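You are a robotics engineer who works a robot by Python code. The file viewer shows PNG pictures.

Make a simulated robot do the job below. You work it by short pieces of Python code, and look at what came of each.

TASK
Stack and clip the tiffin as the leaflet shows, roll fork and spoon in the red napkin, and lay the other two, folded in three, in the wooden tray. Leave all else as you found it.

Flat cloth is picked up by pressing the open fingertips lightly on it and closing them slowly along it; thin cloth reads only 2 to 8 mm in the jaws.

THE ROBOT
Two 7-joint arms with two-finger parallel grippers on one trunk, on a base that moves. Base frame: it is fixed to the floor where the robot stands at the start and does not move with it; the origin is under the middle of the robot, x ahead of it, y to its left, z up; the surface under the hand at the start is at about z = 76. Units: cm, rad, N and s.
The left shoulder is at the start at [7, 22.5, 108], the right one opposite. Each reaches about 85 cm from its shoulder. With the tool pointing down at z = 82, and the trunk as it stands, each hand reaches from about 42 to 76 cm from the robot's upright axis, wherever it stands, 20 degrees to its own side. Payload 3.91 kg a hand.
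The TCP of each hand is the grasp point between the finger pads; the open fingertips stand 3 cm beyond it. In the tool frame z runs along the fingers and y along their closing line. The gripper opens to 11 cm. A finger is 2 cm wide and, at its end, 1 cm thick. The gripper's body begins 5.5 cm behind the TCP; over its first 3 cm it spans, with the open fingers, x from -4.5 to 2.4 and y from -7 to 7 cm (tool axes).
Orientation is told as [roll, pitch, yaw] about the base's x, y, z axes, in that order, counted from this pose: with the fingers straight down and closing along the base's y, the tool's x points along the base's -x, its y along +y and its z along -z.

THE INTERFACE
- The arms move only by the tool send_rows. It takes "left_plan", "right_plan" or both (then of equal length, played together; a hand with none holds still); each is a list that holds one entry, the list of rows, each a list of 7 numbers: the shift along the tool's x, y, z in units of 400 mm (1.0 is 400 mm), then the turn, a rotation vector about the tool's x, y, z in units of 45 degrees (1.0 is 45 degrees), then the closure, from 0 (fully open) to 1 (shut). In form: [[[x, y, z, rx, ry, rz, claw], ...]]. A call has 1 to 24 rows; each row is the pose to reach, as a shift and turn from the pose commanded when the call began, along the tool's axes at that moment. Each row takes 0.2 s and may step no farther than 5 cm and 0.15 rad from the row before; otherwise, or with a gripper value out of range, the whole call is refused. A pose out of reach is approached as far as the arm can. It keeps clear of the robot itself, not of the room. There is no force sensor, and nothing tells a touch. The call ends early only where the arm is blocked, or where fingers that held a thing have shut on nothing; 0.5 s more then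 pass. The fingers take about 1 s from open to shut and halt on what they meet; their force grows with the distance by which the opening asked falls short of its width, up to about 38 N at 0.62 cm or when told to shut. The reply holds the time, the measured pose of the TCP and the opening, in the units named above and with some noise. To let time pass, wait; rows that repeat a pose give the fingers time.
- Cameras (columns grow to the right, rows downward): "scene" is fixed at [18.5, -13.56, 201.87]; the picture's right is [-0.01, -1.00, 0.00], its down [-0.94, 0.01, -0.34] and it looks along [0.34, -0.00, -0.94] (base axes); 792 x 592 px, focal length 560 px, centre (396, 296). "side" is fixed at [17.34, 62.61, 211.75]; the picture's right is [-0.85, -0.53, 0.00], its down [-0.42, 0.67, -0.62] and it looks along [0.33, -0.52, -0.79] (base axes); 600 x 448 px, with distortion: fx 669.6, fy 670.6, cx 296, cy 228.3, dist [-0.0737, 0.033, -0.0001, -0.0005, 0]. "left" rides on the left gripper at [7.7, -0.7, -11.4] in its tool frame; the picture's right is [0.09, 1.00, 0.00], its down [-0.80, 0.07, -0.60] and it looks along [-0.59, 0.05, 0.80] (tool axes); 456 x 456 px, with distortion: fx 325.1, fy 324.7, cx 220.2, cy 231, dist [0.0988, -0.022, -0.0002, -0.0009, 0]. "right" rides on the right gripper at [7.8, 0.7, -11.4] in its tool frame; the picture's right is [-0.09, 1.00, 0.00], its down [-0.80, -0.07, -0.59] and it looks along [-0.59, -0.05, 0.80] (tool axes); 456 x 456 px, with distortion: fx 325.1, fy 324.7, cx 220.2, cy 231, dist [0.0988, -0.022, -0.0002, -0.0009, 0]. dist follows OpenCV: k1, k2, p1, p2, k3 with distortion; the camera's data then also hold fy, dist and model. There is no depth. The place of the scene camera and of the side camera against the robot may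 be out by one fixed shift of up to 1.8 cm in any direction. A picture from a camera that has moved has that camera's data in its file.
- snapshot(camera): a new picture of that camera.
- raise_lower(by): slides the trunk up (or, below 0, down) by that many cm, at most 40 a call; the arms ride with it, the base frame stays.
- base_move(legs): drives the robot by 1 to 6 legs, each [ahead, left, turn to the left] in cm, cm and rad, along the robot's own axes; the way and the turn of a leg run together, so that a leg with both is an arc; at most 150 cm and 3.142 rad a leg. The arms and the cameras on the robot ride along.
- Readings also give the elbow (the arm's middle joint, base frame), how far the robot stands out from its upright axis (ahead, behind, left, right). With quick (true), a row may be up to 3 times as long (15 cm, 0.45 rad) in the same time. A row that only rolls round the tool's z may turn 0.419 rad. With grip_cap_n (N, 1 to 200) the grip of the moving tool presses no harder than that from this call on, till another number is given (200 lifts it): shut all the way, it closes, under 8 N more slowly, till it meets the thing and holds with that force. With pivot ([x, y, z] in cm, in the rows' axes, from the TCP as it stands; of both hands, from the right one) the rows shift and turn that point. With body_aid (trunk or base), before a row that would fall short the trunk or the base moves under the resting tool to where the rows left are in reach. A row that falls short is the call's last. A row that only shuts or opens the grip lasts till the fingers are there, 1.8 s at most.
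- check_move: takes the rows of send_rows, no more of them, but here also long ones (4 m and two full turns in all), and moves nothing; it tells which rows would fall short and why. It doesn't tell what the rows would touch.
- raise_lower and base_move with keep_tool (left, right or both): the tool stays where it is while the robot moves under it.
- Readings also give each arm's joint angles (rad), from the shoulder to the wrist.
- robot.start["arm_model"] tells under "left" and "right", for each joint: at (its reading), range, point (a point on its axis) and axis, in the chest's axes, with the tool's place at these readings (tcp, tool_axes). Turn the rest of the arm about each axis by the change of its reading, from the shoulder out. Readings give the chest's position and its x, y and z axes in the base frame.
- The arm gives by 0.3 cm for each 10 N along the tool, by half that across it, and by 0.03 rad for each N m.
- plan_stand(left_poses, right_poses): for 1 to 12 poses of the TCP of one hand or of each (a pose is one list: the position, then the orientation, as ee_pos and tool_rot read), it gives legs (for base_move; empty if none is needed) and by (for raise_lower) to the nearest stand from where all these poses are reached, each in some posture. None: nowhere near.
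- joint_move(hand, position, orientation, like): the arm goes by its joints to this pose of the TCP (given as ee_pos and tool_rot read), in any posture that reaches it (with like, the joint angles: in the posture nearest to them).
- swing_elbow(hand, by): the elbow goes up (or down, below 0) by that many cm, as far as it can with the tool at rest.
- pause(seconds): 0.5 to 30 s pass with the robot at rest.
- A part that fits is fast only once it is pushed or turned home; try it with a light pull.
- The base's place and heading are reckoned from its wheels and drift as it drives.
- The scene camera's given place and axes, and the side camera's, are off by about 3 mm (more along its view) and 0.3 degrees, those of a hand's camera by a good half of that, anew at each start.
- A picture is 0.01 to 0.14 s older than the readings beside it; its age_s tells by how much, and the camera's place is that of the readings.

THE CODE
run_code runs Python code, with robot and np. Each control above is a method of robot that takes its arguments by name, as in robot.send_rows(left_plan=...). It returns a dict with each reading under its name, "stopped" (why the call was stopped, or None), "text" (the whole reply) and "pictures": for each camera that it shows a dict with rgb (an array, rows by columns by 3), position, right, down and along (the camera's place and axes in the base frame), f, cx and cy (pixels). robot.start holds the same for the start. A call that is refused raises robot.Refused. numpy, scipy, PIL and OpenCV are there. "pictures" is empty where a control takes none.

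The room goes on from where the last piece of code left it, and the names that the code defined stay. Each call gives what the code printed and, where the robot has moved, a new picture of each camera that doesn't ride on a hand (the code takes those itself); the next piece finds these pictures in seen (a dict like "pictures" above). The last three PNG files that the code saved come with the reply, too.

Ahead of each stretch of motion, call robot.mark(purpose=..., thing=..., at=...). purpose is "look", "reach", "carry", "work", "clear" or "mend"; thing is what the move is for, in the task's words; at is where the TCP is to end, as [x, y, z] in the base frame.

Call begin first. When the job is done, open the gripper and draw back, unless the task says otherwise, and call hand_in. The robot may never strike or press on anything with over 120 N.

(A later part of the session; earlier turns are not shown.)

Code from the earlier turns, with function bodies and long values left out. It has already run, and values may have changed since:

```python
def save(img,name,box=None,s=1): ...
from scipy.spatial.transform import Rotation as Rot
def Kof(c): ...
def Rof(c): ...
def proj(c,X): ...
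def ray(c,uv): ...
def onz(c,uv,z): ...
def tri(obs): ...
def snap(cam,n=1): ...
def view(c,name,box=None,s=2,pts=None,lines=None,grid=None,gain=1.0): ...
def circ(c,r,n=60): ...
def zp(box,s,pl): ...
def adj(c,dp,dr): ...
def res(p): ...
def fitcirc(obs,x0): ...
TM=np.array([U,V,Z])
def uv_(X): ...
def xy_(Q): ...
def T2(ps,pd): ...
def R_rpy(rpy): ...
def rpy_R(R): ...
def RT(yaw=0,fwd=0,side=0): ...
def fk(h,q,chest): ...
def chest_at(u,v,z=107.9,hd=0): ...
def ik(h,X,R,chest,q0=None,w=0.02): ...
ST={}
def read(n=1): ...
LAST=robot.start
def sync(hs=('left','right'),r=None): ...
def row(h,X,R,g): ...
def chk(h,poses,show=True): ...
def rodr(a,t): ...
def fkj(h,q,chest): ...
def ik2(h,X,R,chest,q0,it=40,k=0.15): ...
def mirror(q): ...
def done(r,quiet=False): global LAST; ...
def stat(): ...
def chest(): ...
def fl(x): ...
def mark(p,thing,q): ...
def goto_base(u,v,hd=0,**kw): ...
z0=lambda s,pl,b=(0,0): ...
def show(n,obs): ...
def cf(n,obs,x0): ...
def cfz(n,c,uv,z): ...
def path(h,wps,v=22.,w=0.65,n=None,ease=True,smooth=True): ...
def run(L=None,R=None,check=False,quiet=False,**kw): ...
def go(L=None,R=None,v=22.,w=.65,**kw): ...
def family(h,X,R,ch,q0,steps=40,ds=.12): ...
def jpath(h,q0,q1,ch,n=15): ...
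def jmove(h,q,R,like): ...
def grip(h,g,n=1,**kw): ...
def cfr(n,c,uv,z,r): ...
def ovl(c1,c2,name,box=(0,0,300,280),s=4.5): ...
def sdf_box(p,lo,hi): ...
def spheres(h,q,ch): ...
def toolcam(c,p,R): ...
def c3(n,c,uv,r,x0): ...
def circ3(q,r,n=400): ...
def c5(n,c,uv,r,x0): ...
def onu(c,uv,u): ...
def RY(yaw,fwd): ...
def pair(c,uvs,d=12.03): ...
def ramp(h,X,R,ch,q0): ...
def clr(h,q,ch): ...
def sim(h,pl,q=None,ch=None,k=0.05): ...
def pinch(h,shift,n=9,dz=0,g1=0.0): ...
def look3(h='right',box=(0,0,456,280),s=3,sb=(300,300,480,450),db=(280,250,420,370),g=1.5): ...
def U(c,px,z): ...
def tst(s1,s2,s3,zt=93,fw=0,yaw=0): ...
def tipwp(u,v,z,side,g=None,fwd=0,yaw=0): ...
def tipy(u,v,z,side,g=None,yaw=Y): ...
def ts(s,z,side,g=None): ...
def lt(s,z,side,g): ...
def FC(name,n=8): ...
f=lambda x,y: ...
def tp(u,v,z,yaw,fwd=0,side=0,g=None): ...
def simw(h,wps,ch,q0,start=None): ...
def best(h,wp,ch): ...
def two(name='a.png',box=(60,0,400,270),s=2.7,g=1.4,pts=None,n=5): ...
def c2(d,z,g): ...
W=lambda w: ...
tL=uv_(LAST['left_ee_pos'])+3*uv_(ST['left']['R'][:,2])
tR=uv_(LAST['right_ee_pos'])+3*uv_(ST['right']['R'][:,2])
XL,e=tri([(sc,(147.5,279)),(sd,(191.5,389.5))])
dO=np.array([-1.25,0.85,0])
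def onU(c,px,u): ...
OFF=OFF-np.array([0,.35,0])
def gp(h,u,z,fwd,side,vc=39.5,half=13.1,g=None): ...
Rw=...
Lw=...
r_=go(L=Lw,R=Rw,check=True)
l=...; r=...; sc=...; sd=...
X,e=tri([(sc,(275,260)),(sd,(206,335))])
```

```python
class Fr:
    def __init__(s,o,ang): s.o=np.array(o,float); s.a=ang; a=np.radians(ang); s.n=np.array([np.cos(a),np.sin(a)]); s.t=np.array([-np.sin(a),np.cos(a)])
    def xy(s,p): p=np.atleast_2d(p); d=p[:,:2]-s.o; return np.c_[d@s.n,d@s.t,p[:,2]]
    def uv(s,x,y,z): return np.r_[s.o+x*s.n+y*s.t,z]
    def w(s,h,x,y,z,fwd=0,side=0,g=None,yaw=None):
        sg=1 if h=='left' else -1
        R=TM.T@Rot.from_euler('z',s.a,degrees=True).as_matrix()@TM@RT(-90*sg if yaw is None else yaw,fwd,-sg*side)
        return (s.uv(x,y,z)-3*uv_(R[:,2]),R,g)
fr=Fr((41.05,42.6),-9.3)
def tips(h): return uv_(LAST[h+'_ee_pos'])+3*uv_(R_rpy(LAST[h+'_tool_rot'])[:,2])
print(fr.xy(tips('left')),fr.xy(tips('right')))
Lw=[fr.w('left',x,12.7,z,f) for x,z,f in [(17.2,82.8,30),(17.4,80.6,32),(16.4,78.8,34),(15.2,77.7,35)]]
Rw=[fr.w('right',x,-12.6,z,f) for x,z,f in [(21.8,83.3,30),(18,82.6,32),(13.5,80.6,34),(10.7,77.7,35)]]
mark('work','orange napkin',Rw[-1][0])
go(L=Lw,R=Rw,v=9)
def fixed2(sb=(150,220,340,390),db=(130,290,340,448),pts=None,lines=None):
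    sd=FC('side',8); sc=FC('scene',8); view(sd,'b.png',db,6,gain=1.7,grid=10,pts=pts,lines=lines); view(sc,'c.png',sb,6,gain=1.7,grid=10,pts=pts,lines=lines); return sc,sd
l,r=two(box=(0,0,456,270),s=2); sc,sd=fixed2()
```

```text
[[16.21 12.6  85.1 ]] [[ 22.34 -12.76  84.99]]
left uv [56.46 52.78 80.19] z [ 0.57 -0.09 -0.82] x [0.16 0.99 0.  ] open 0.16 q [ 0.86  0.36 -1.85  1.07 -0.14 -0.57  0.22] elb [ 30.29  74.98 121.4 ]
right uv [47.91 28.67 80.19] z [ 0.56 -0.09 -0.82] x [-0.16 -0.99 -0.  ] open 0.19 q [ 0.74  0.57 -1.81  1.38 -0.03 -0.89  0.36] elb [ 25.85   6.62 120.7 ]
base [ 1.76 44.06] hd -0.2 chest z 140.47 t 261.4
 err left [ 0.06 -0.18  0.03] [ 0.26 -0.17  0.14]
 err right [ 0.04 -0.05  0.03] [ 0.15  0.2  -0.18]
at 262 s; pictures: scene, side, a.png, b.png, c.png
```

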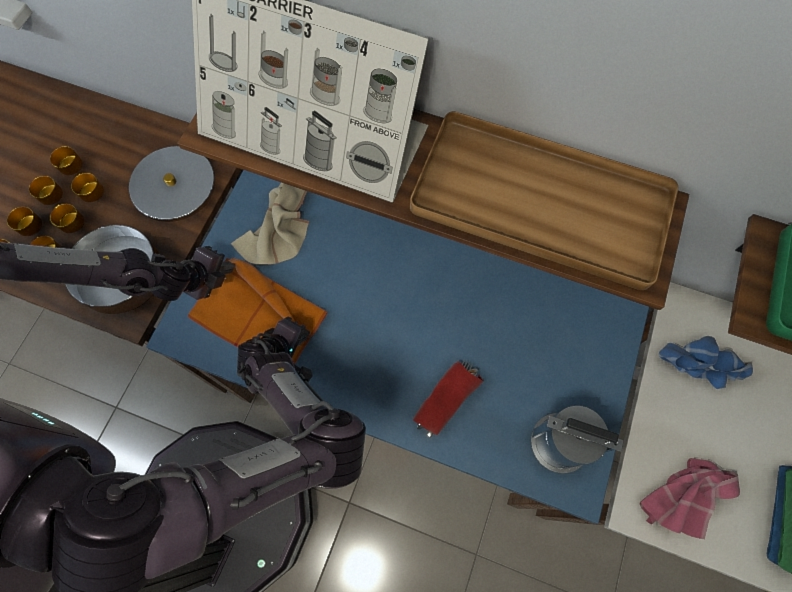

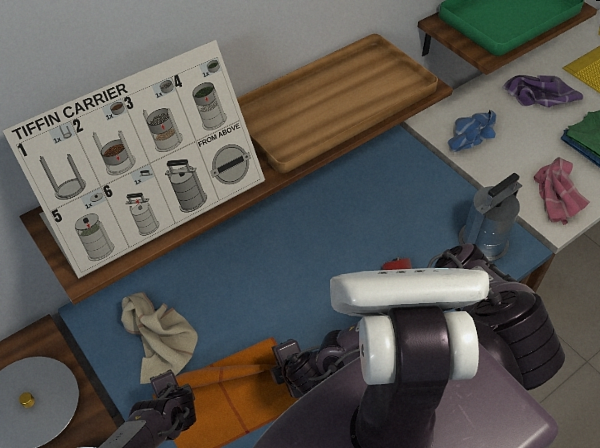

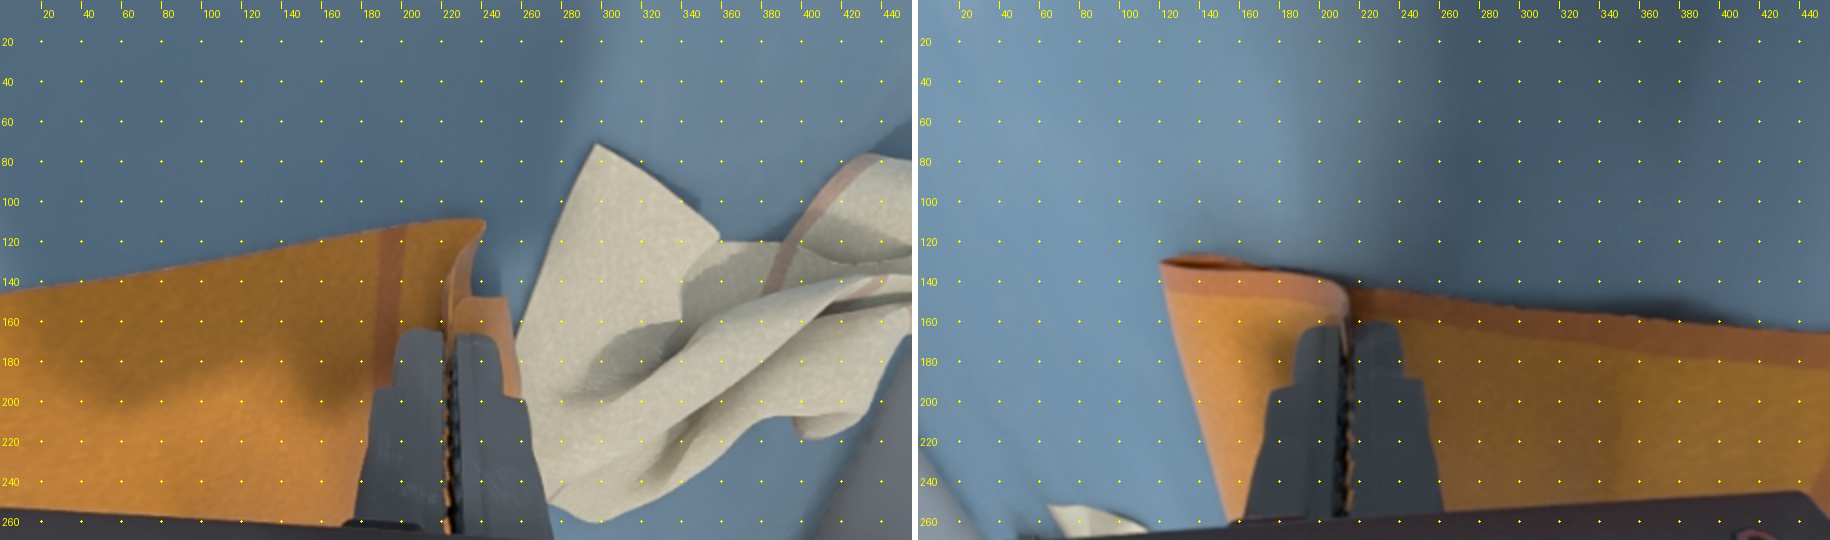

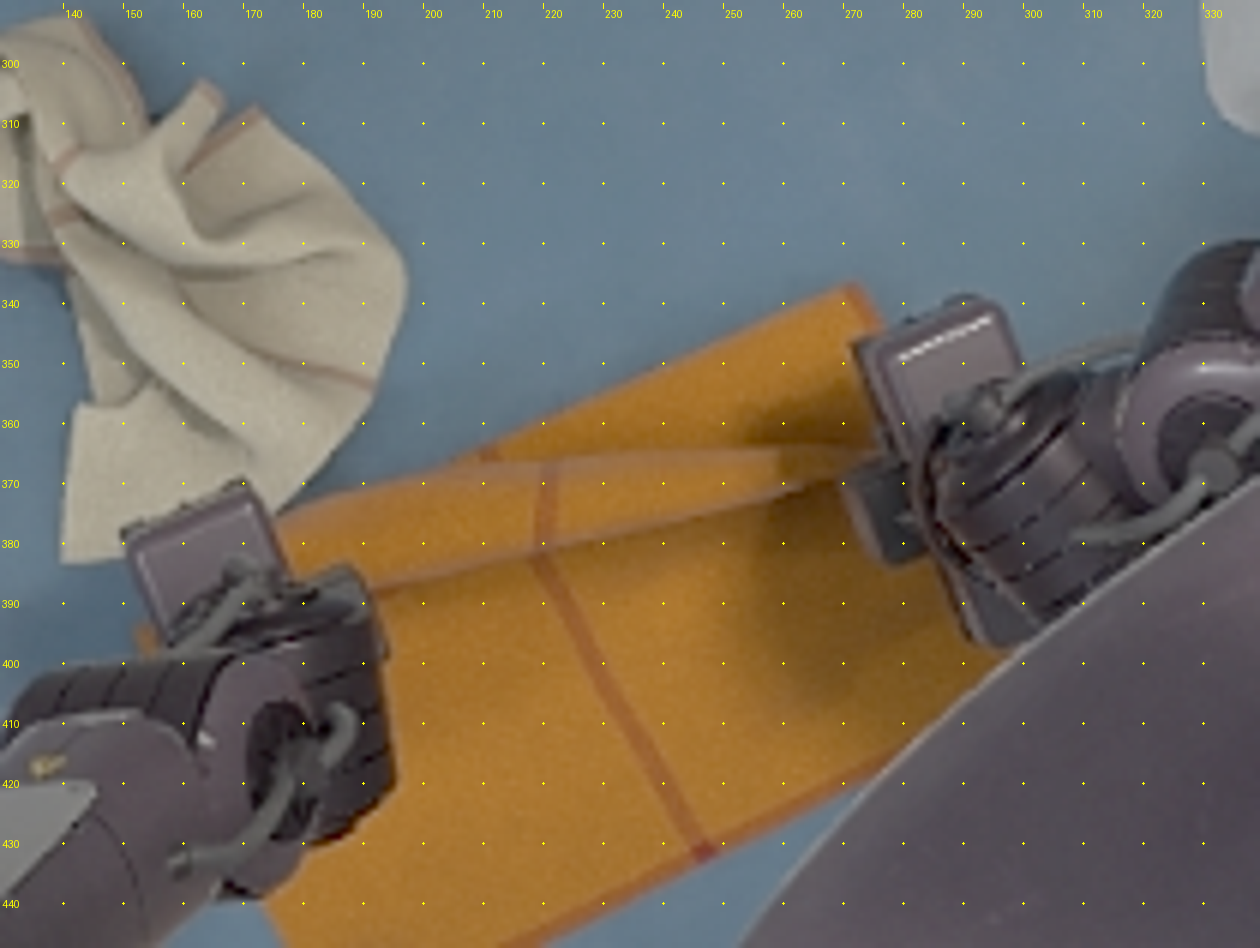

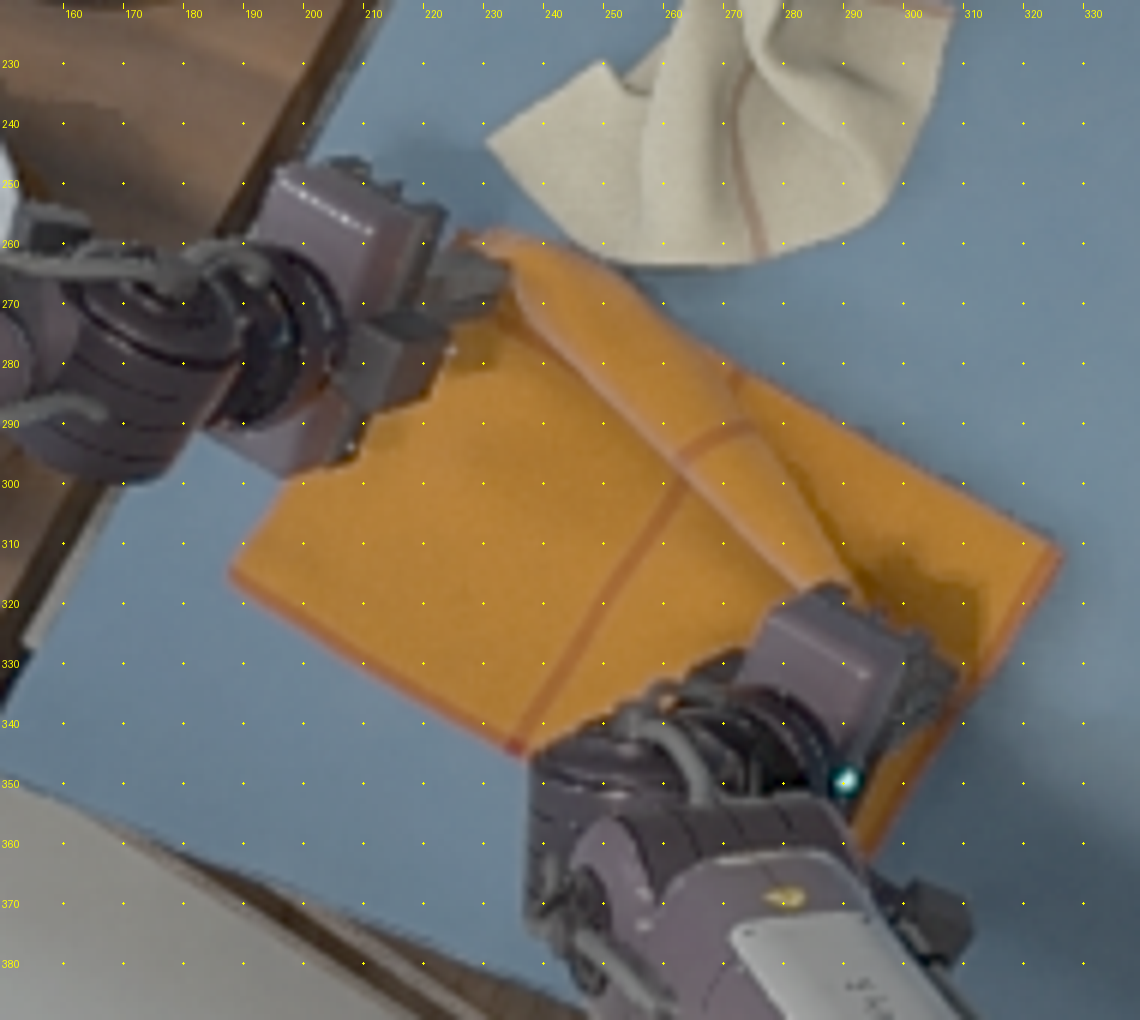

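```python
print('apex scene',fr.xy(U(sc,[(326.5,311),(272,280.5),(226,258)],76.8)))
print('apex hands',fr.xy(U(l,[(242,111)],76.8)),fr.xy(U(r,[(120,129),(153,255)],76.8)))
print('F',fr.xy(U(sc,[(187,315.5),(235,344.5)],76.2)))
print('left stripe',fr.xy(U(l,[(196,112),(191,185)],76.2)),'left edge',fr.xy(U(l,[(0,146),(100,130),(200,111)],76.2)),'right edge',fr.xy(U(r,[(230,144),(330,155),(450,165)],76.2)))
X,e=tri([(sc,(262.5,296)),(sd,(219,381.5))]); print('roll near',fr.xy(uv_(X)),e)
X,e=tri([(sc,(275,290.5)),(sd,(221.5,366.5))]); print('roll far',fr.xy(uv_(X)),e)
```

```text
apex scene [[ 17.61 -13.93  76.8 ]
 [ 17.58   1.67  76.8 ]
 [ 16.85  14.81  76.8 ]]
apex hands [[16.98 15.67 76.8 ]] [[ 18.74 -13.99  76.8 ]
 [ 19.08  -3.71  76.8 ]]
F [[ 0.2  14.31 76.2 ]
 [ 0.11  0.27 76.2 ]]
left stripe [[14.75 15.66 76.2 ]
 [14.61 11.94 76.2 ]] left edge [[ 7.01 15.16 76.2 ]
 [10.34 15.35 76.2 ]
 [14.96 15.69 76.2 ]] right edge [[ 11.11 -14.03  76.2 ]
 [  6.03 -14.28  76.2 ]
 [  1.96 -14.54  76.2 ]]
roll near [[12.96  1.13 77.24]] [array([-0. ,  0.4]), array([-0.4, -0.3])]
roll far [[15.61 -0.8  77.78]] [array([ 0. , -0.1]), array([0.1, 0. ])]
at 262 s; pictures: none, as the robot has not moved
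```

```python
def release(Lw,Rw,g=2.2,v=12,w=.65,hold=1,**kw):
    "open on the spot, then follow the waypoints"
    pls={}
    old={h:dict(ST[h]) for h in ST}
    for h in ('left','right'): ST[h]['g']=g
    a=path('left',Lw,v,w); b=path('right',Rw,v,w); n=max(len(a),len(b)); a=path('left',Lw,v,w,n=n); b=path('right',Rw,v,w,n=n)
    for h in old: ST[h].update(old[h])
    a=[(ST['left']['p'],ST['left']['R'],g)]*hold+a; b=[(ST['right']['p'],ST['right']['R'],g)]*hold+b
    return run(a,b,**kw)
mark('clear','orange napkin',fr.w('right',2.3,-13,83)[0])
release([fr.w('left',11.5,12.8,78.6,35,g=2.4),fr.w('left',7,13.2,81,22,g=3.0),fr.w('left',3.5,13.4,83.5,0,g=3.6)],
        [fr.w('right',7.5,-12.6,78.6,35,g=2.4),fr.w('right',4.5,-12.8,81,22,g=3.0),fr.w('right',3.5,-13,83.5,0,g=3.6)])
l,r=two(box=(0,0,456,270),s=2); sc,sd=fixed2()
```

```text
left uv [46.72 55.12 86.52] z [ 0. -0. -1.] x [ 0.16  0.99 -0.  ] open 3.58 q [ 0.96  0.45 -1.58  1.29 -1.12 -0.43  0.58] elb [ 31.83  77.39 124.5 ]
right uv [42.44 29.16 86.51] z [ 0. -0. -1.] x [-0.17 -0.99  0.  ] open 3.59 q [ 0.66  0.58 -1.21  1.45 -1.22 -0.69  0.77] elb [ 25.23   6.28 120.3 ]
base [ 1.75 44.06] hd -0.2 chest z 140.4 t 264.7
 err left [ 0.05 -0.14  0.02] [-0.13 -0.09  0.03]
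 err right [ 0.04 -0.05  0.01] [-0.02 -0.11 -0.24]
at 265 s; pictures: scene, side, a.png, b.png, c.png
```

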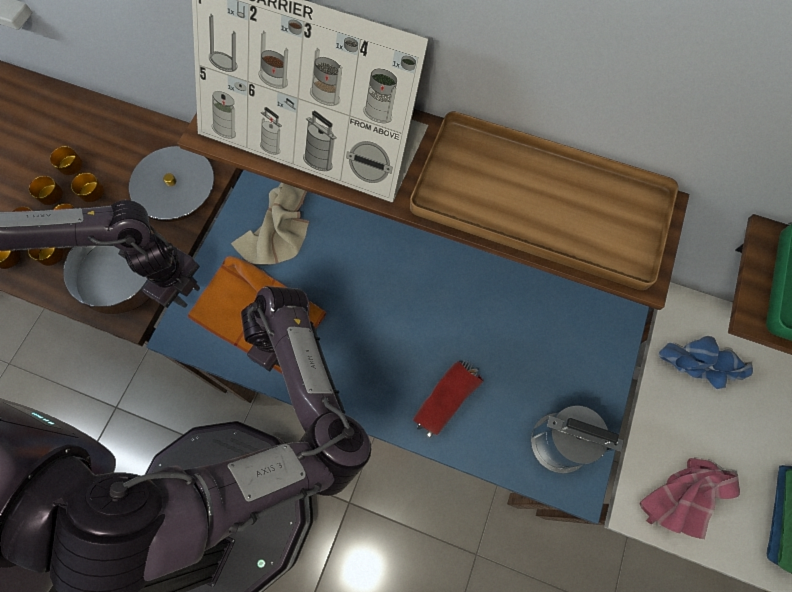

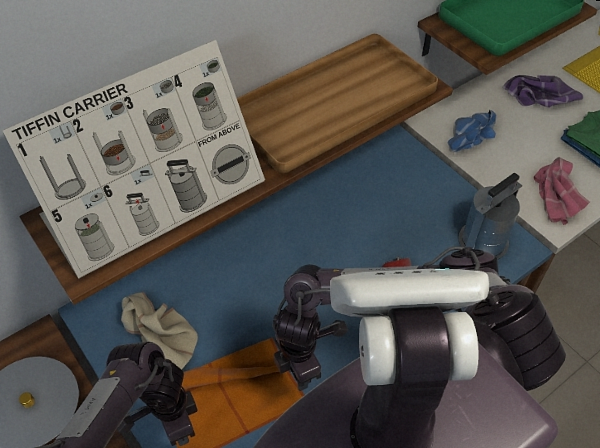

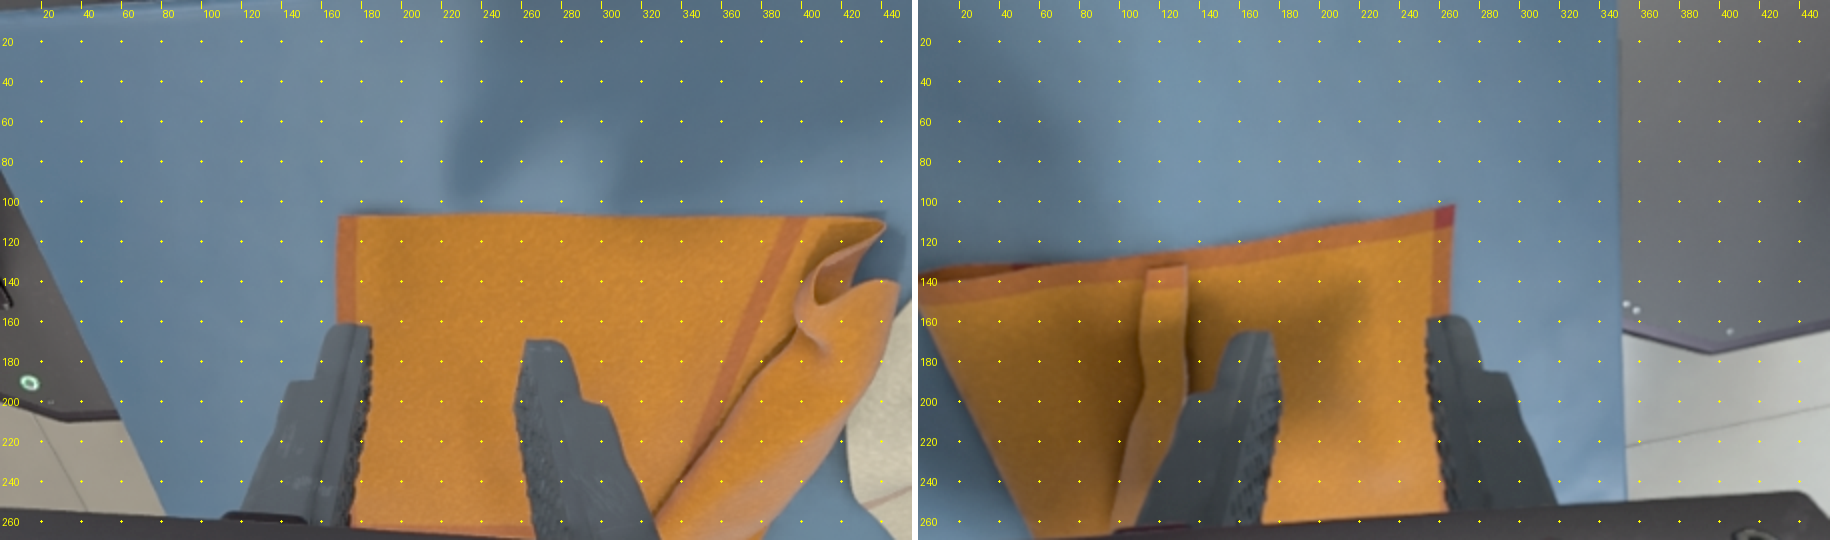

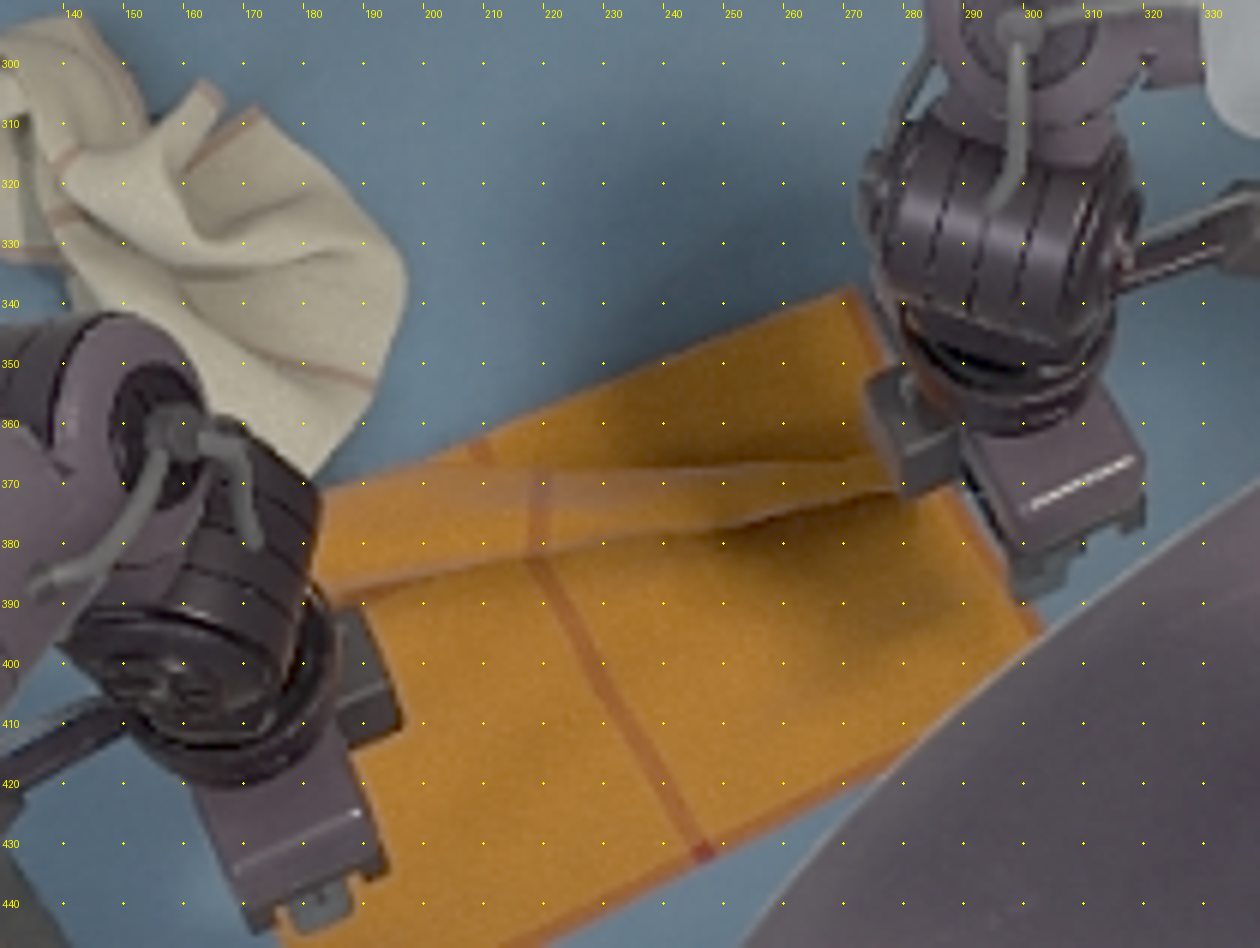

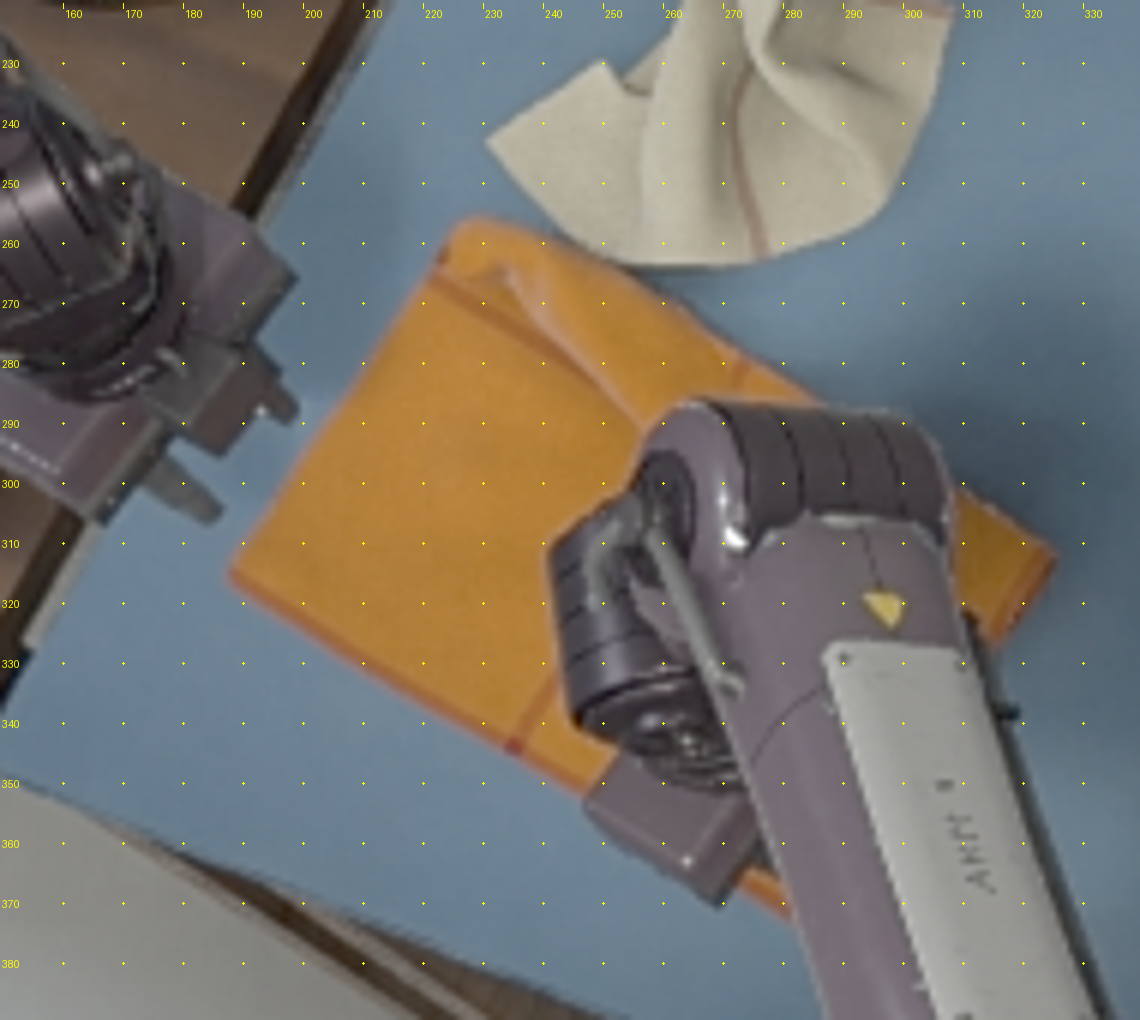

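```python
cL=fr.xy(U(l,[(168,107),(168,155),(250,106),(330,107)],76.2)); cR=fr.xy(U(r,[(268,101),(265,155),(200,114),(140,125)],76.2)); print(cL,cR)
view(l,'a.png',(330,80,456,270),6,gain=1.6,grid=20)
print('right dot',fr.xy(U(r,[(50,132)],76.3)),'hem',fr.xy(U(r,[(134,132),(113,134)],77.2)))
```

```text
[[ 0.16 14.56 76.2 ]
 [ 0.11 11.31 76.2 ]
 [ 5.39 15.09 76.2 ]
 [10.49 15.42 76.2 ]] [[  0.36 -14.68  76.2 ]
 [  0.56 -11.08  76.2 ]
 [  4.77 -14.29  76.2 ]
 [  8.83 -13.91  76.2 ]]
right dot [[ 14.79 -13.91  76.3 ]] hem [[  9.05 -13.82  77.2 ]
 [ 10.42 -13.79  77.2 ]]
at 265 s; pictures: a.png
```

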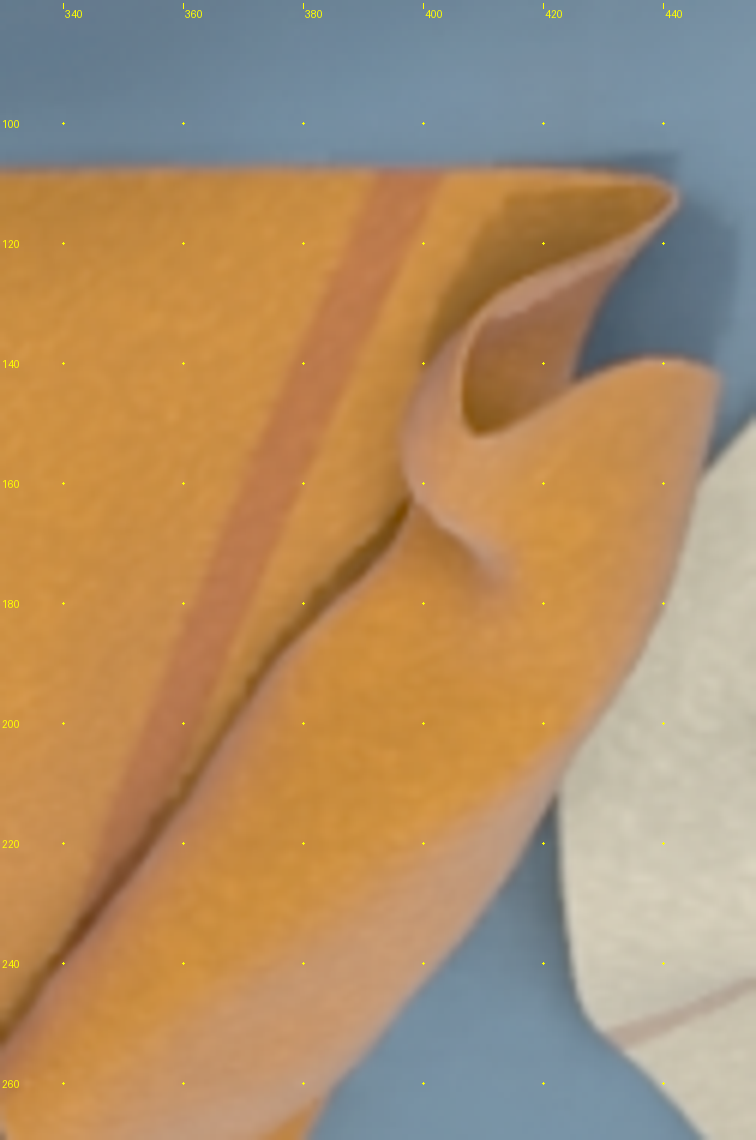

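```python
mark('mend','orange napkin',fr.w('right',2.45,-13.2,75.9)[0])
go(L=[fr.w('left',2.2,13.55,78,g=3.1),fr.w('left',2.2,13.55,75.92,g=3.1)],R=[fr.w('right',2.4,-13.15,78,g=3.1),fr.w('right',2.4,-13.15,75.88,g=3.1)],v=13,quiet=True)
l0,r0=two('b.png',box=(120,100,330,260),s=4)
sh=[*(0.35*fr.n),0]
run(pinch('left',sh,n=4),pinch('right',sh,n=4))
l,r=two(box=(120,100,330,260),s=4)
```

```text
left uv [45.86 55.35 79.09] z [ 0. -0. -1.] x [ 0.16  0.99 -0.  ] open 0.16 q [ 0.86  0.35 -1.64  1.04 -0.93 -0.4   0.43] elb [ 30.7   74.49 121.5 ]
right uv [41.71 29.22 79.13] z [ 0.  0. -1.] x [-0.16 -0.99 -0.  ] open 0.0 q [ 0.6   0.5  -1.29  1.23 -0.96 -0.65  0.55] elb [ 24.44   8.33 118.3 ]
base [ 1.76 44.06] hd -0.2 chest z 140.4 t 274.3
 err left [ 0.1  -0.21  0.17] [-0.02 -0.11  0.14]
 err right [0.07 0.04 0.25] [ 0.25 -0.27  0.05]
at 274 s; pictures: scene, side, b.png, a.png
```

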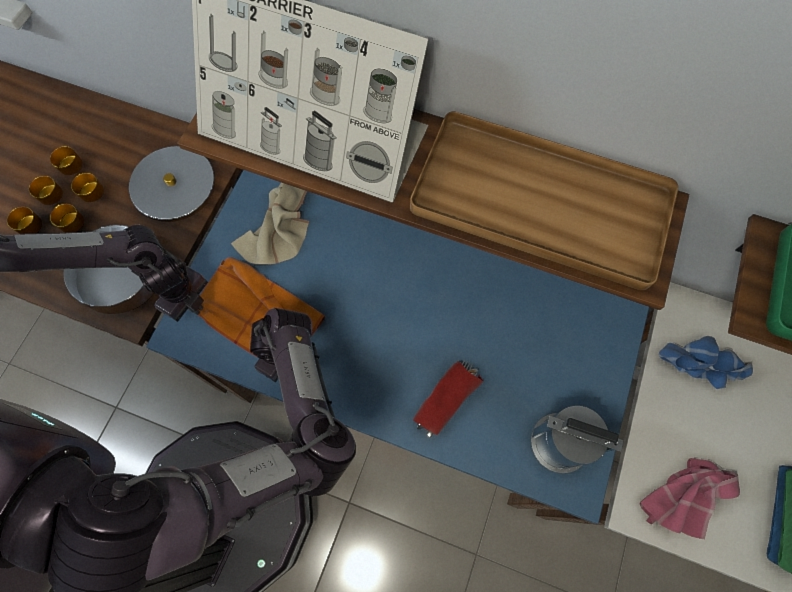

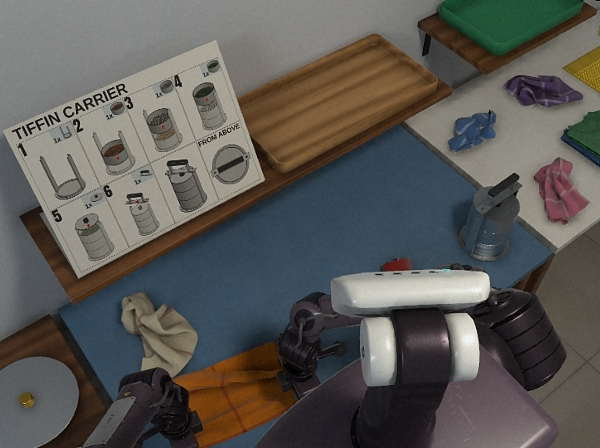

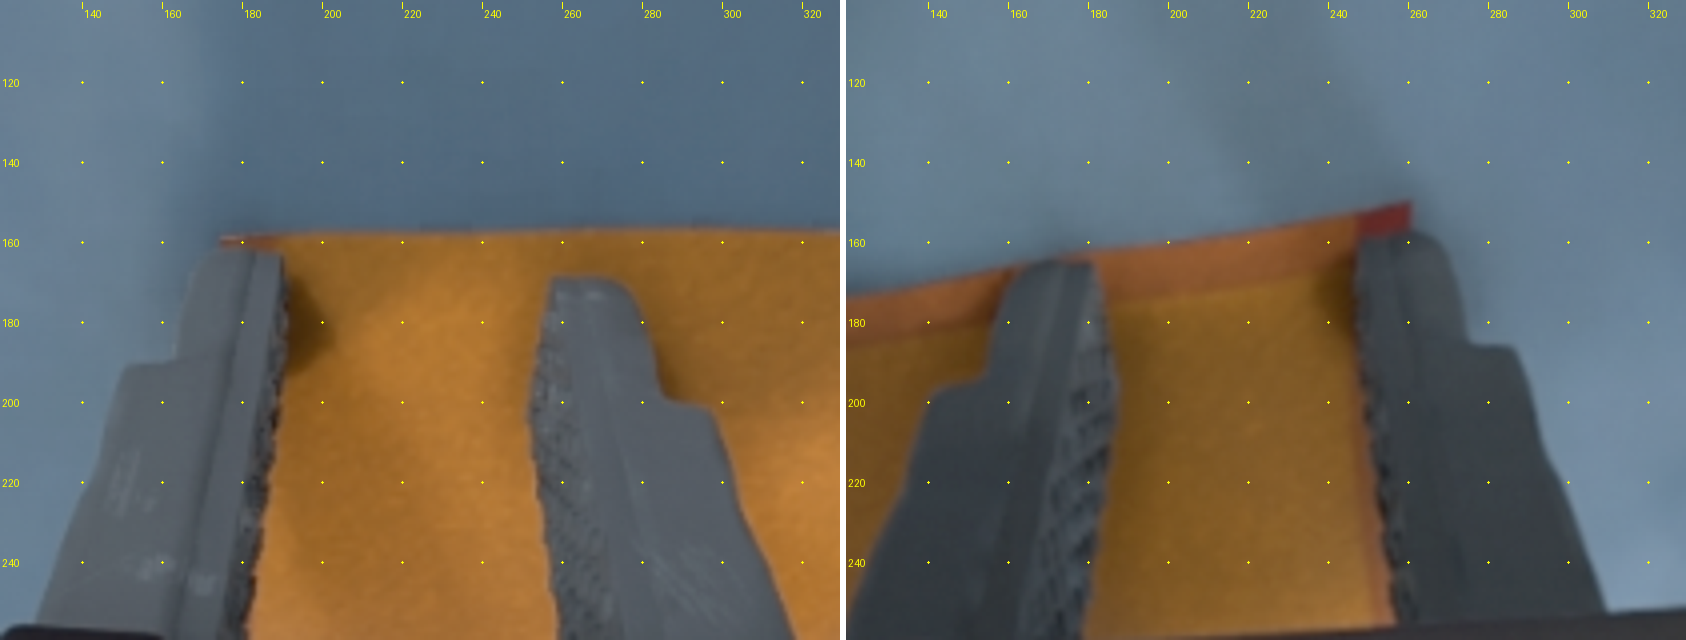

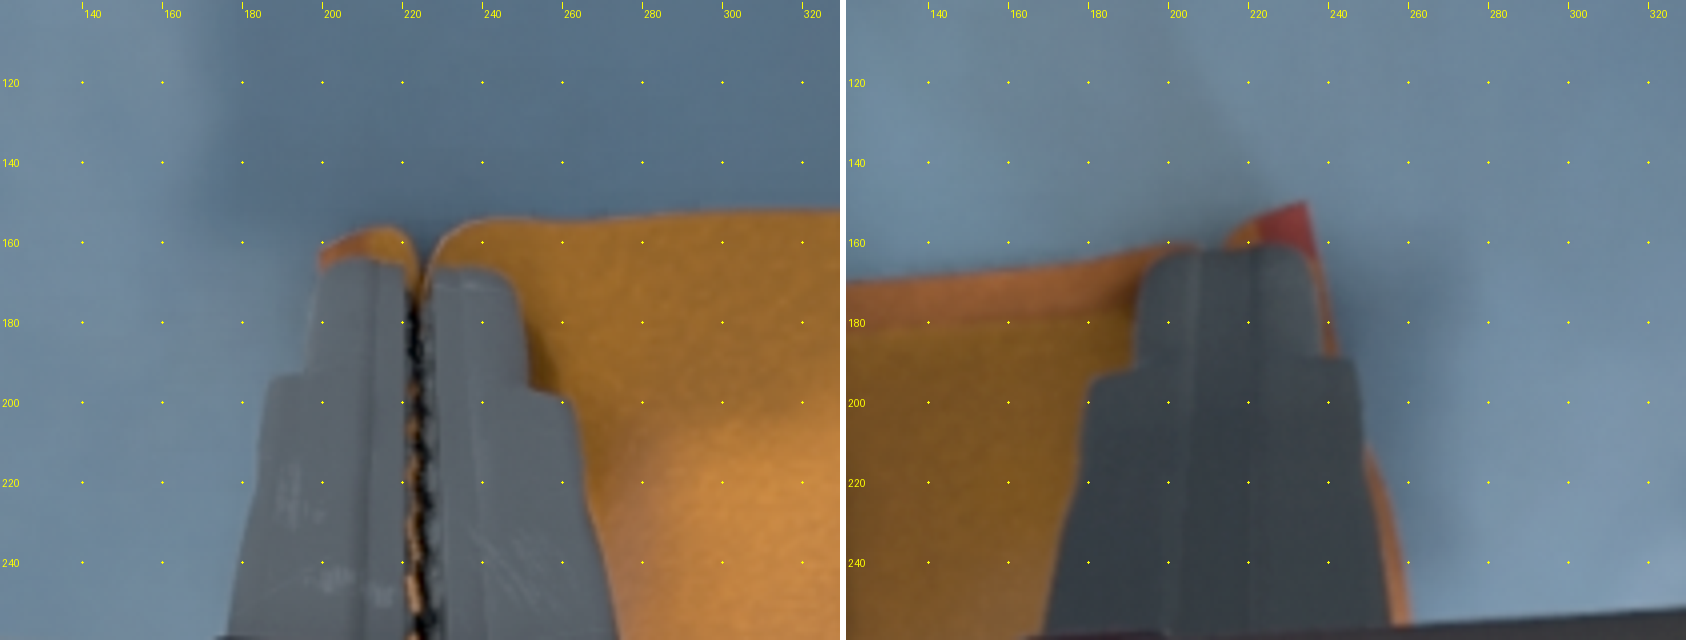

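```python
Rp=[W(fr.w('right',2.5,-13.15,76.05,g=1.6)),W(fr.w('right',2.3,-13.15,76.15,g=2.9)),W(fr.w('right',2.4,-13.0,76.9,g=3.6)),W(fr.w('right',2.6,-12.7,77.2,g=3.8))]
run(None,Rp,quiet=True)
r=snap('right',5); view(r,'a.png',(100,80,330,260),5,gain=1.5,grid=20)
```

```text
at 276 s; pictures: scene, side, a.png
```

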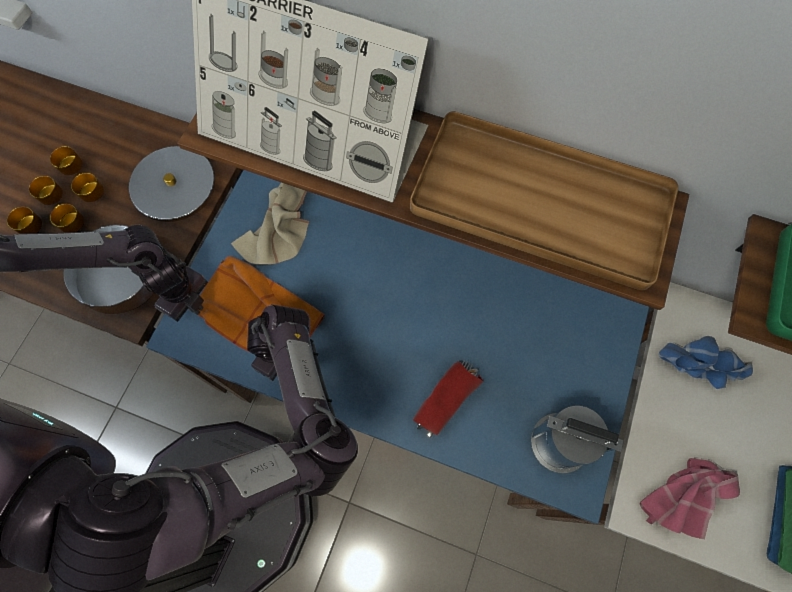

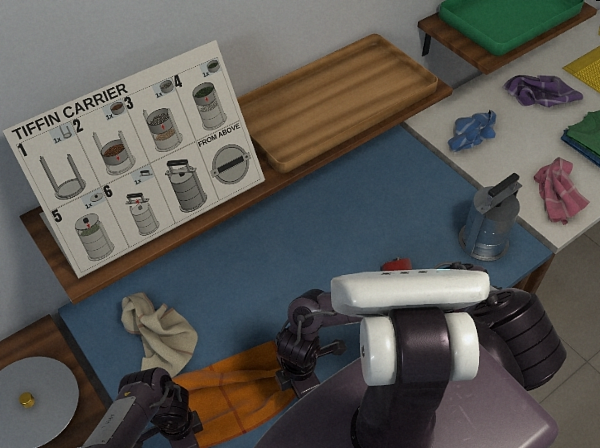

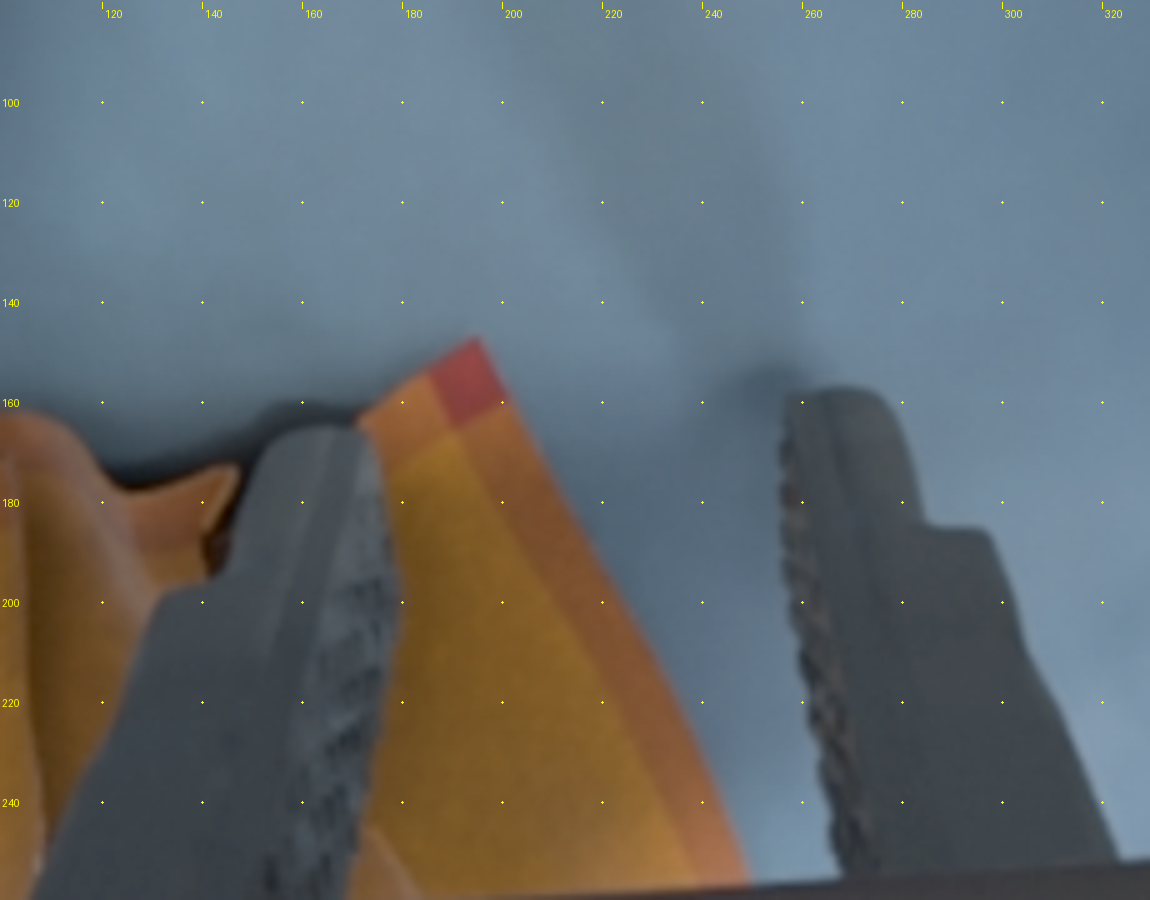

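```python
print(fr.xy(U(r,[(195,147),(250,255),(147,174)],76.2)))
go(R=[fr.w('right',3.0,-12.7,79,g=3.8),fr.w('right',4.5,-12.4,80.5,g=3.8)],v=10,quiet=True)
r1=r; r=snap('right',5); view(r,'a.png',(40,60,330,260),4.5,gain=1.5,grid=20)
```

```text
[[  3.76 -14.32  76.2 ]
 [  1.25  -6.96  76.2 ]
 [  6.46 -13.06  76.2 ]]
at 277 s; pictures: scene, side, a.png
```

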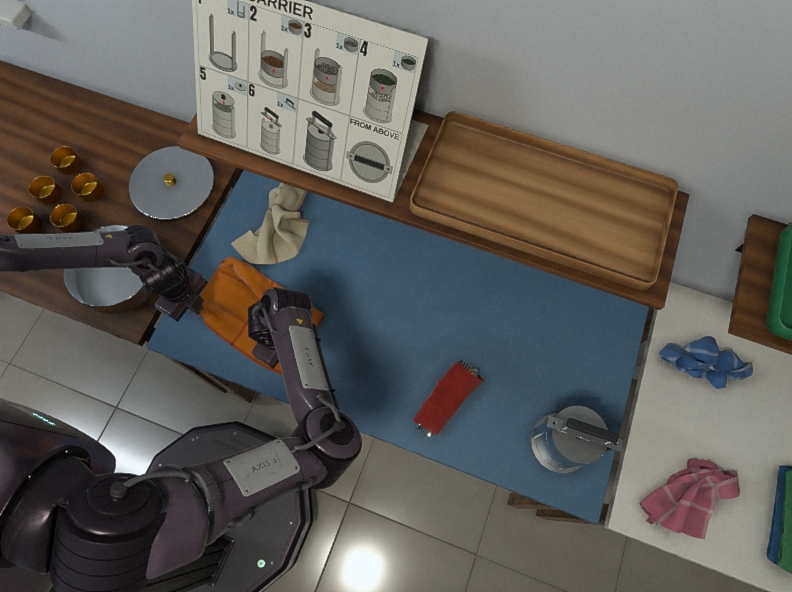

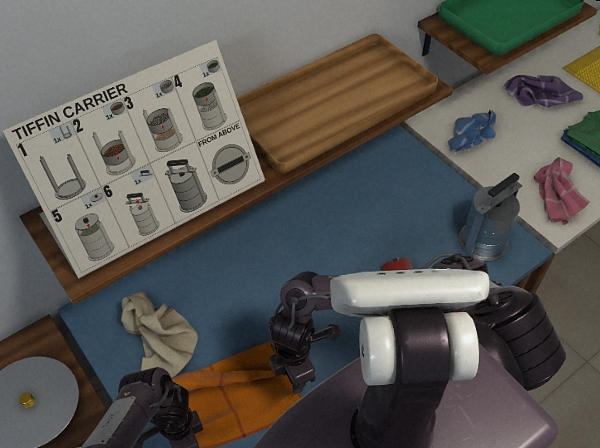

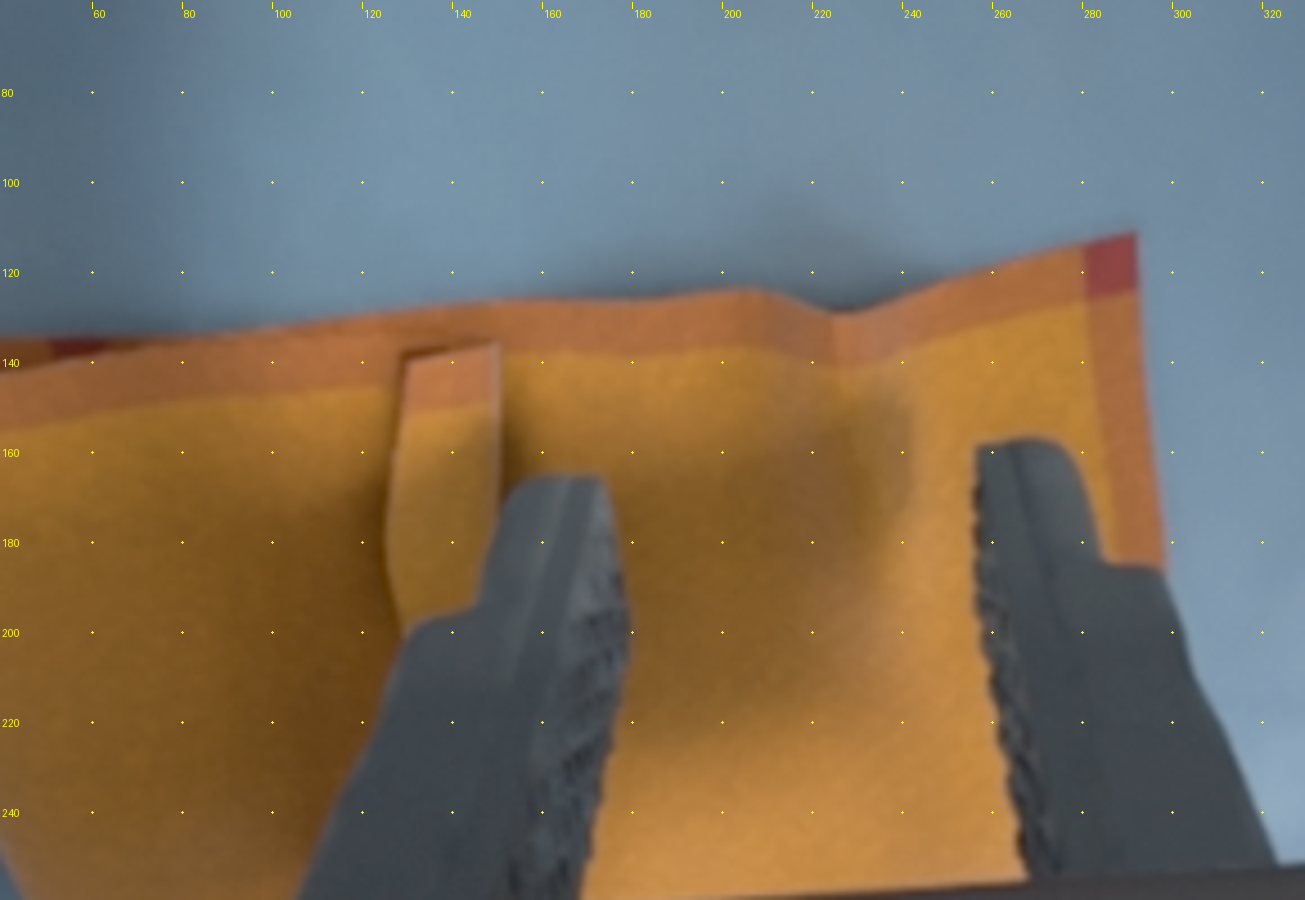

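```python
cR=fr.xy(U(r,[(292,111),(298,180),(225,129),(250,121)],76.2)); print(cR)
x0=cR[1,0]+0.9+1.9; y0=cR[3,1]+1.65; print(x0,y0)
go(R=[fr.w('right',x0,y0,77.5,g=3.8),fr.w('right',x0,y0,75.92,g=3.8)],v=10,quiet=True)
run(None,pinch('right',[*(1.3*fr.n),0],n=5))
l,r=two(box=(120,100,330,260),s=4)
```

```text
[[  0.33 -14.2   76.2 ]
 [ -0.28  -9.82  76.2 ]
 [  4.15 -13.55  76.2 ]
 [  2.69 -13.87  76.2 ]]
2.523266531467823 -12.223635679181402
left uv [45.86 55.35 79.09] z [ 0. -0. -1.] x [ 0.16  0.99 -0.  ] open 0.16 q [ 0.86  0.35 -1.64  1.04 -0.93 -0.4   0.43] elb [ 30.7   74.49 121.51]
right uv [42.83 29.98 79.12] z [ 0.  0. -1.] x [-0.17 -0.99  0.  ] open 0.19 q [ 0.62  0.46 -1.28  1.17 -0.97 -0.65  0.54] elb [ 25.11   9.66 118.1 ]
base [ 1.76 44.06] hd -0.2 chest z 140.4 t 280.1
 err right [-0.02  0.06  0.2 ] [ 0.    0.   -0.24]
at 280 s; pictures: scene, side, a.png
```

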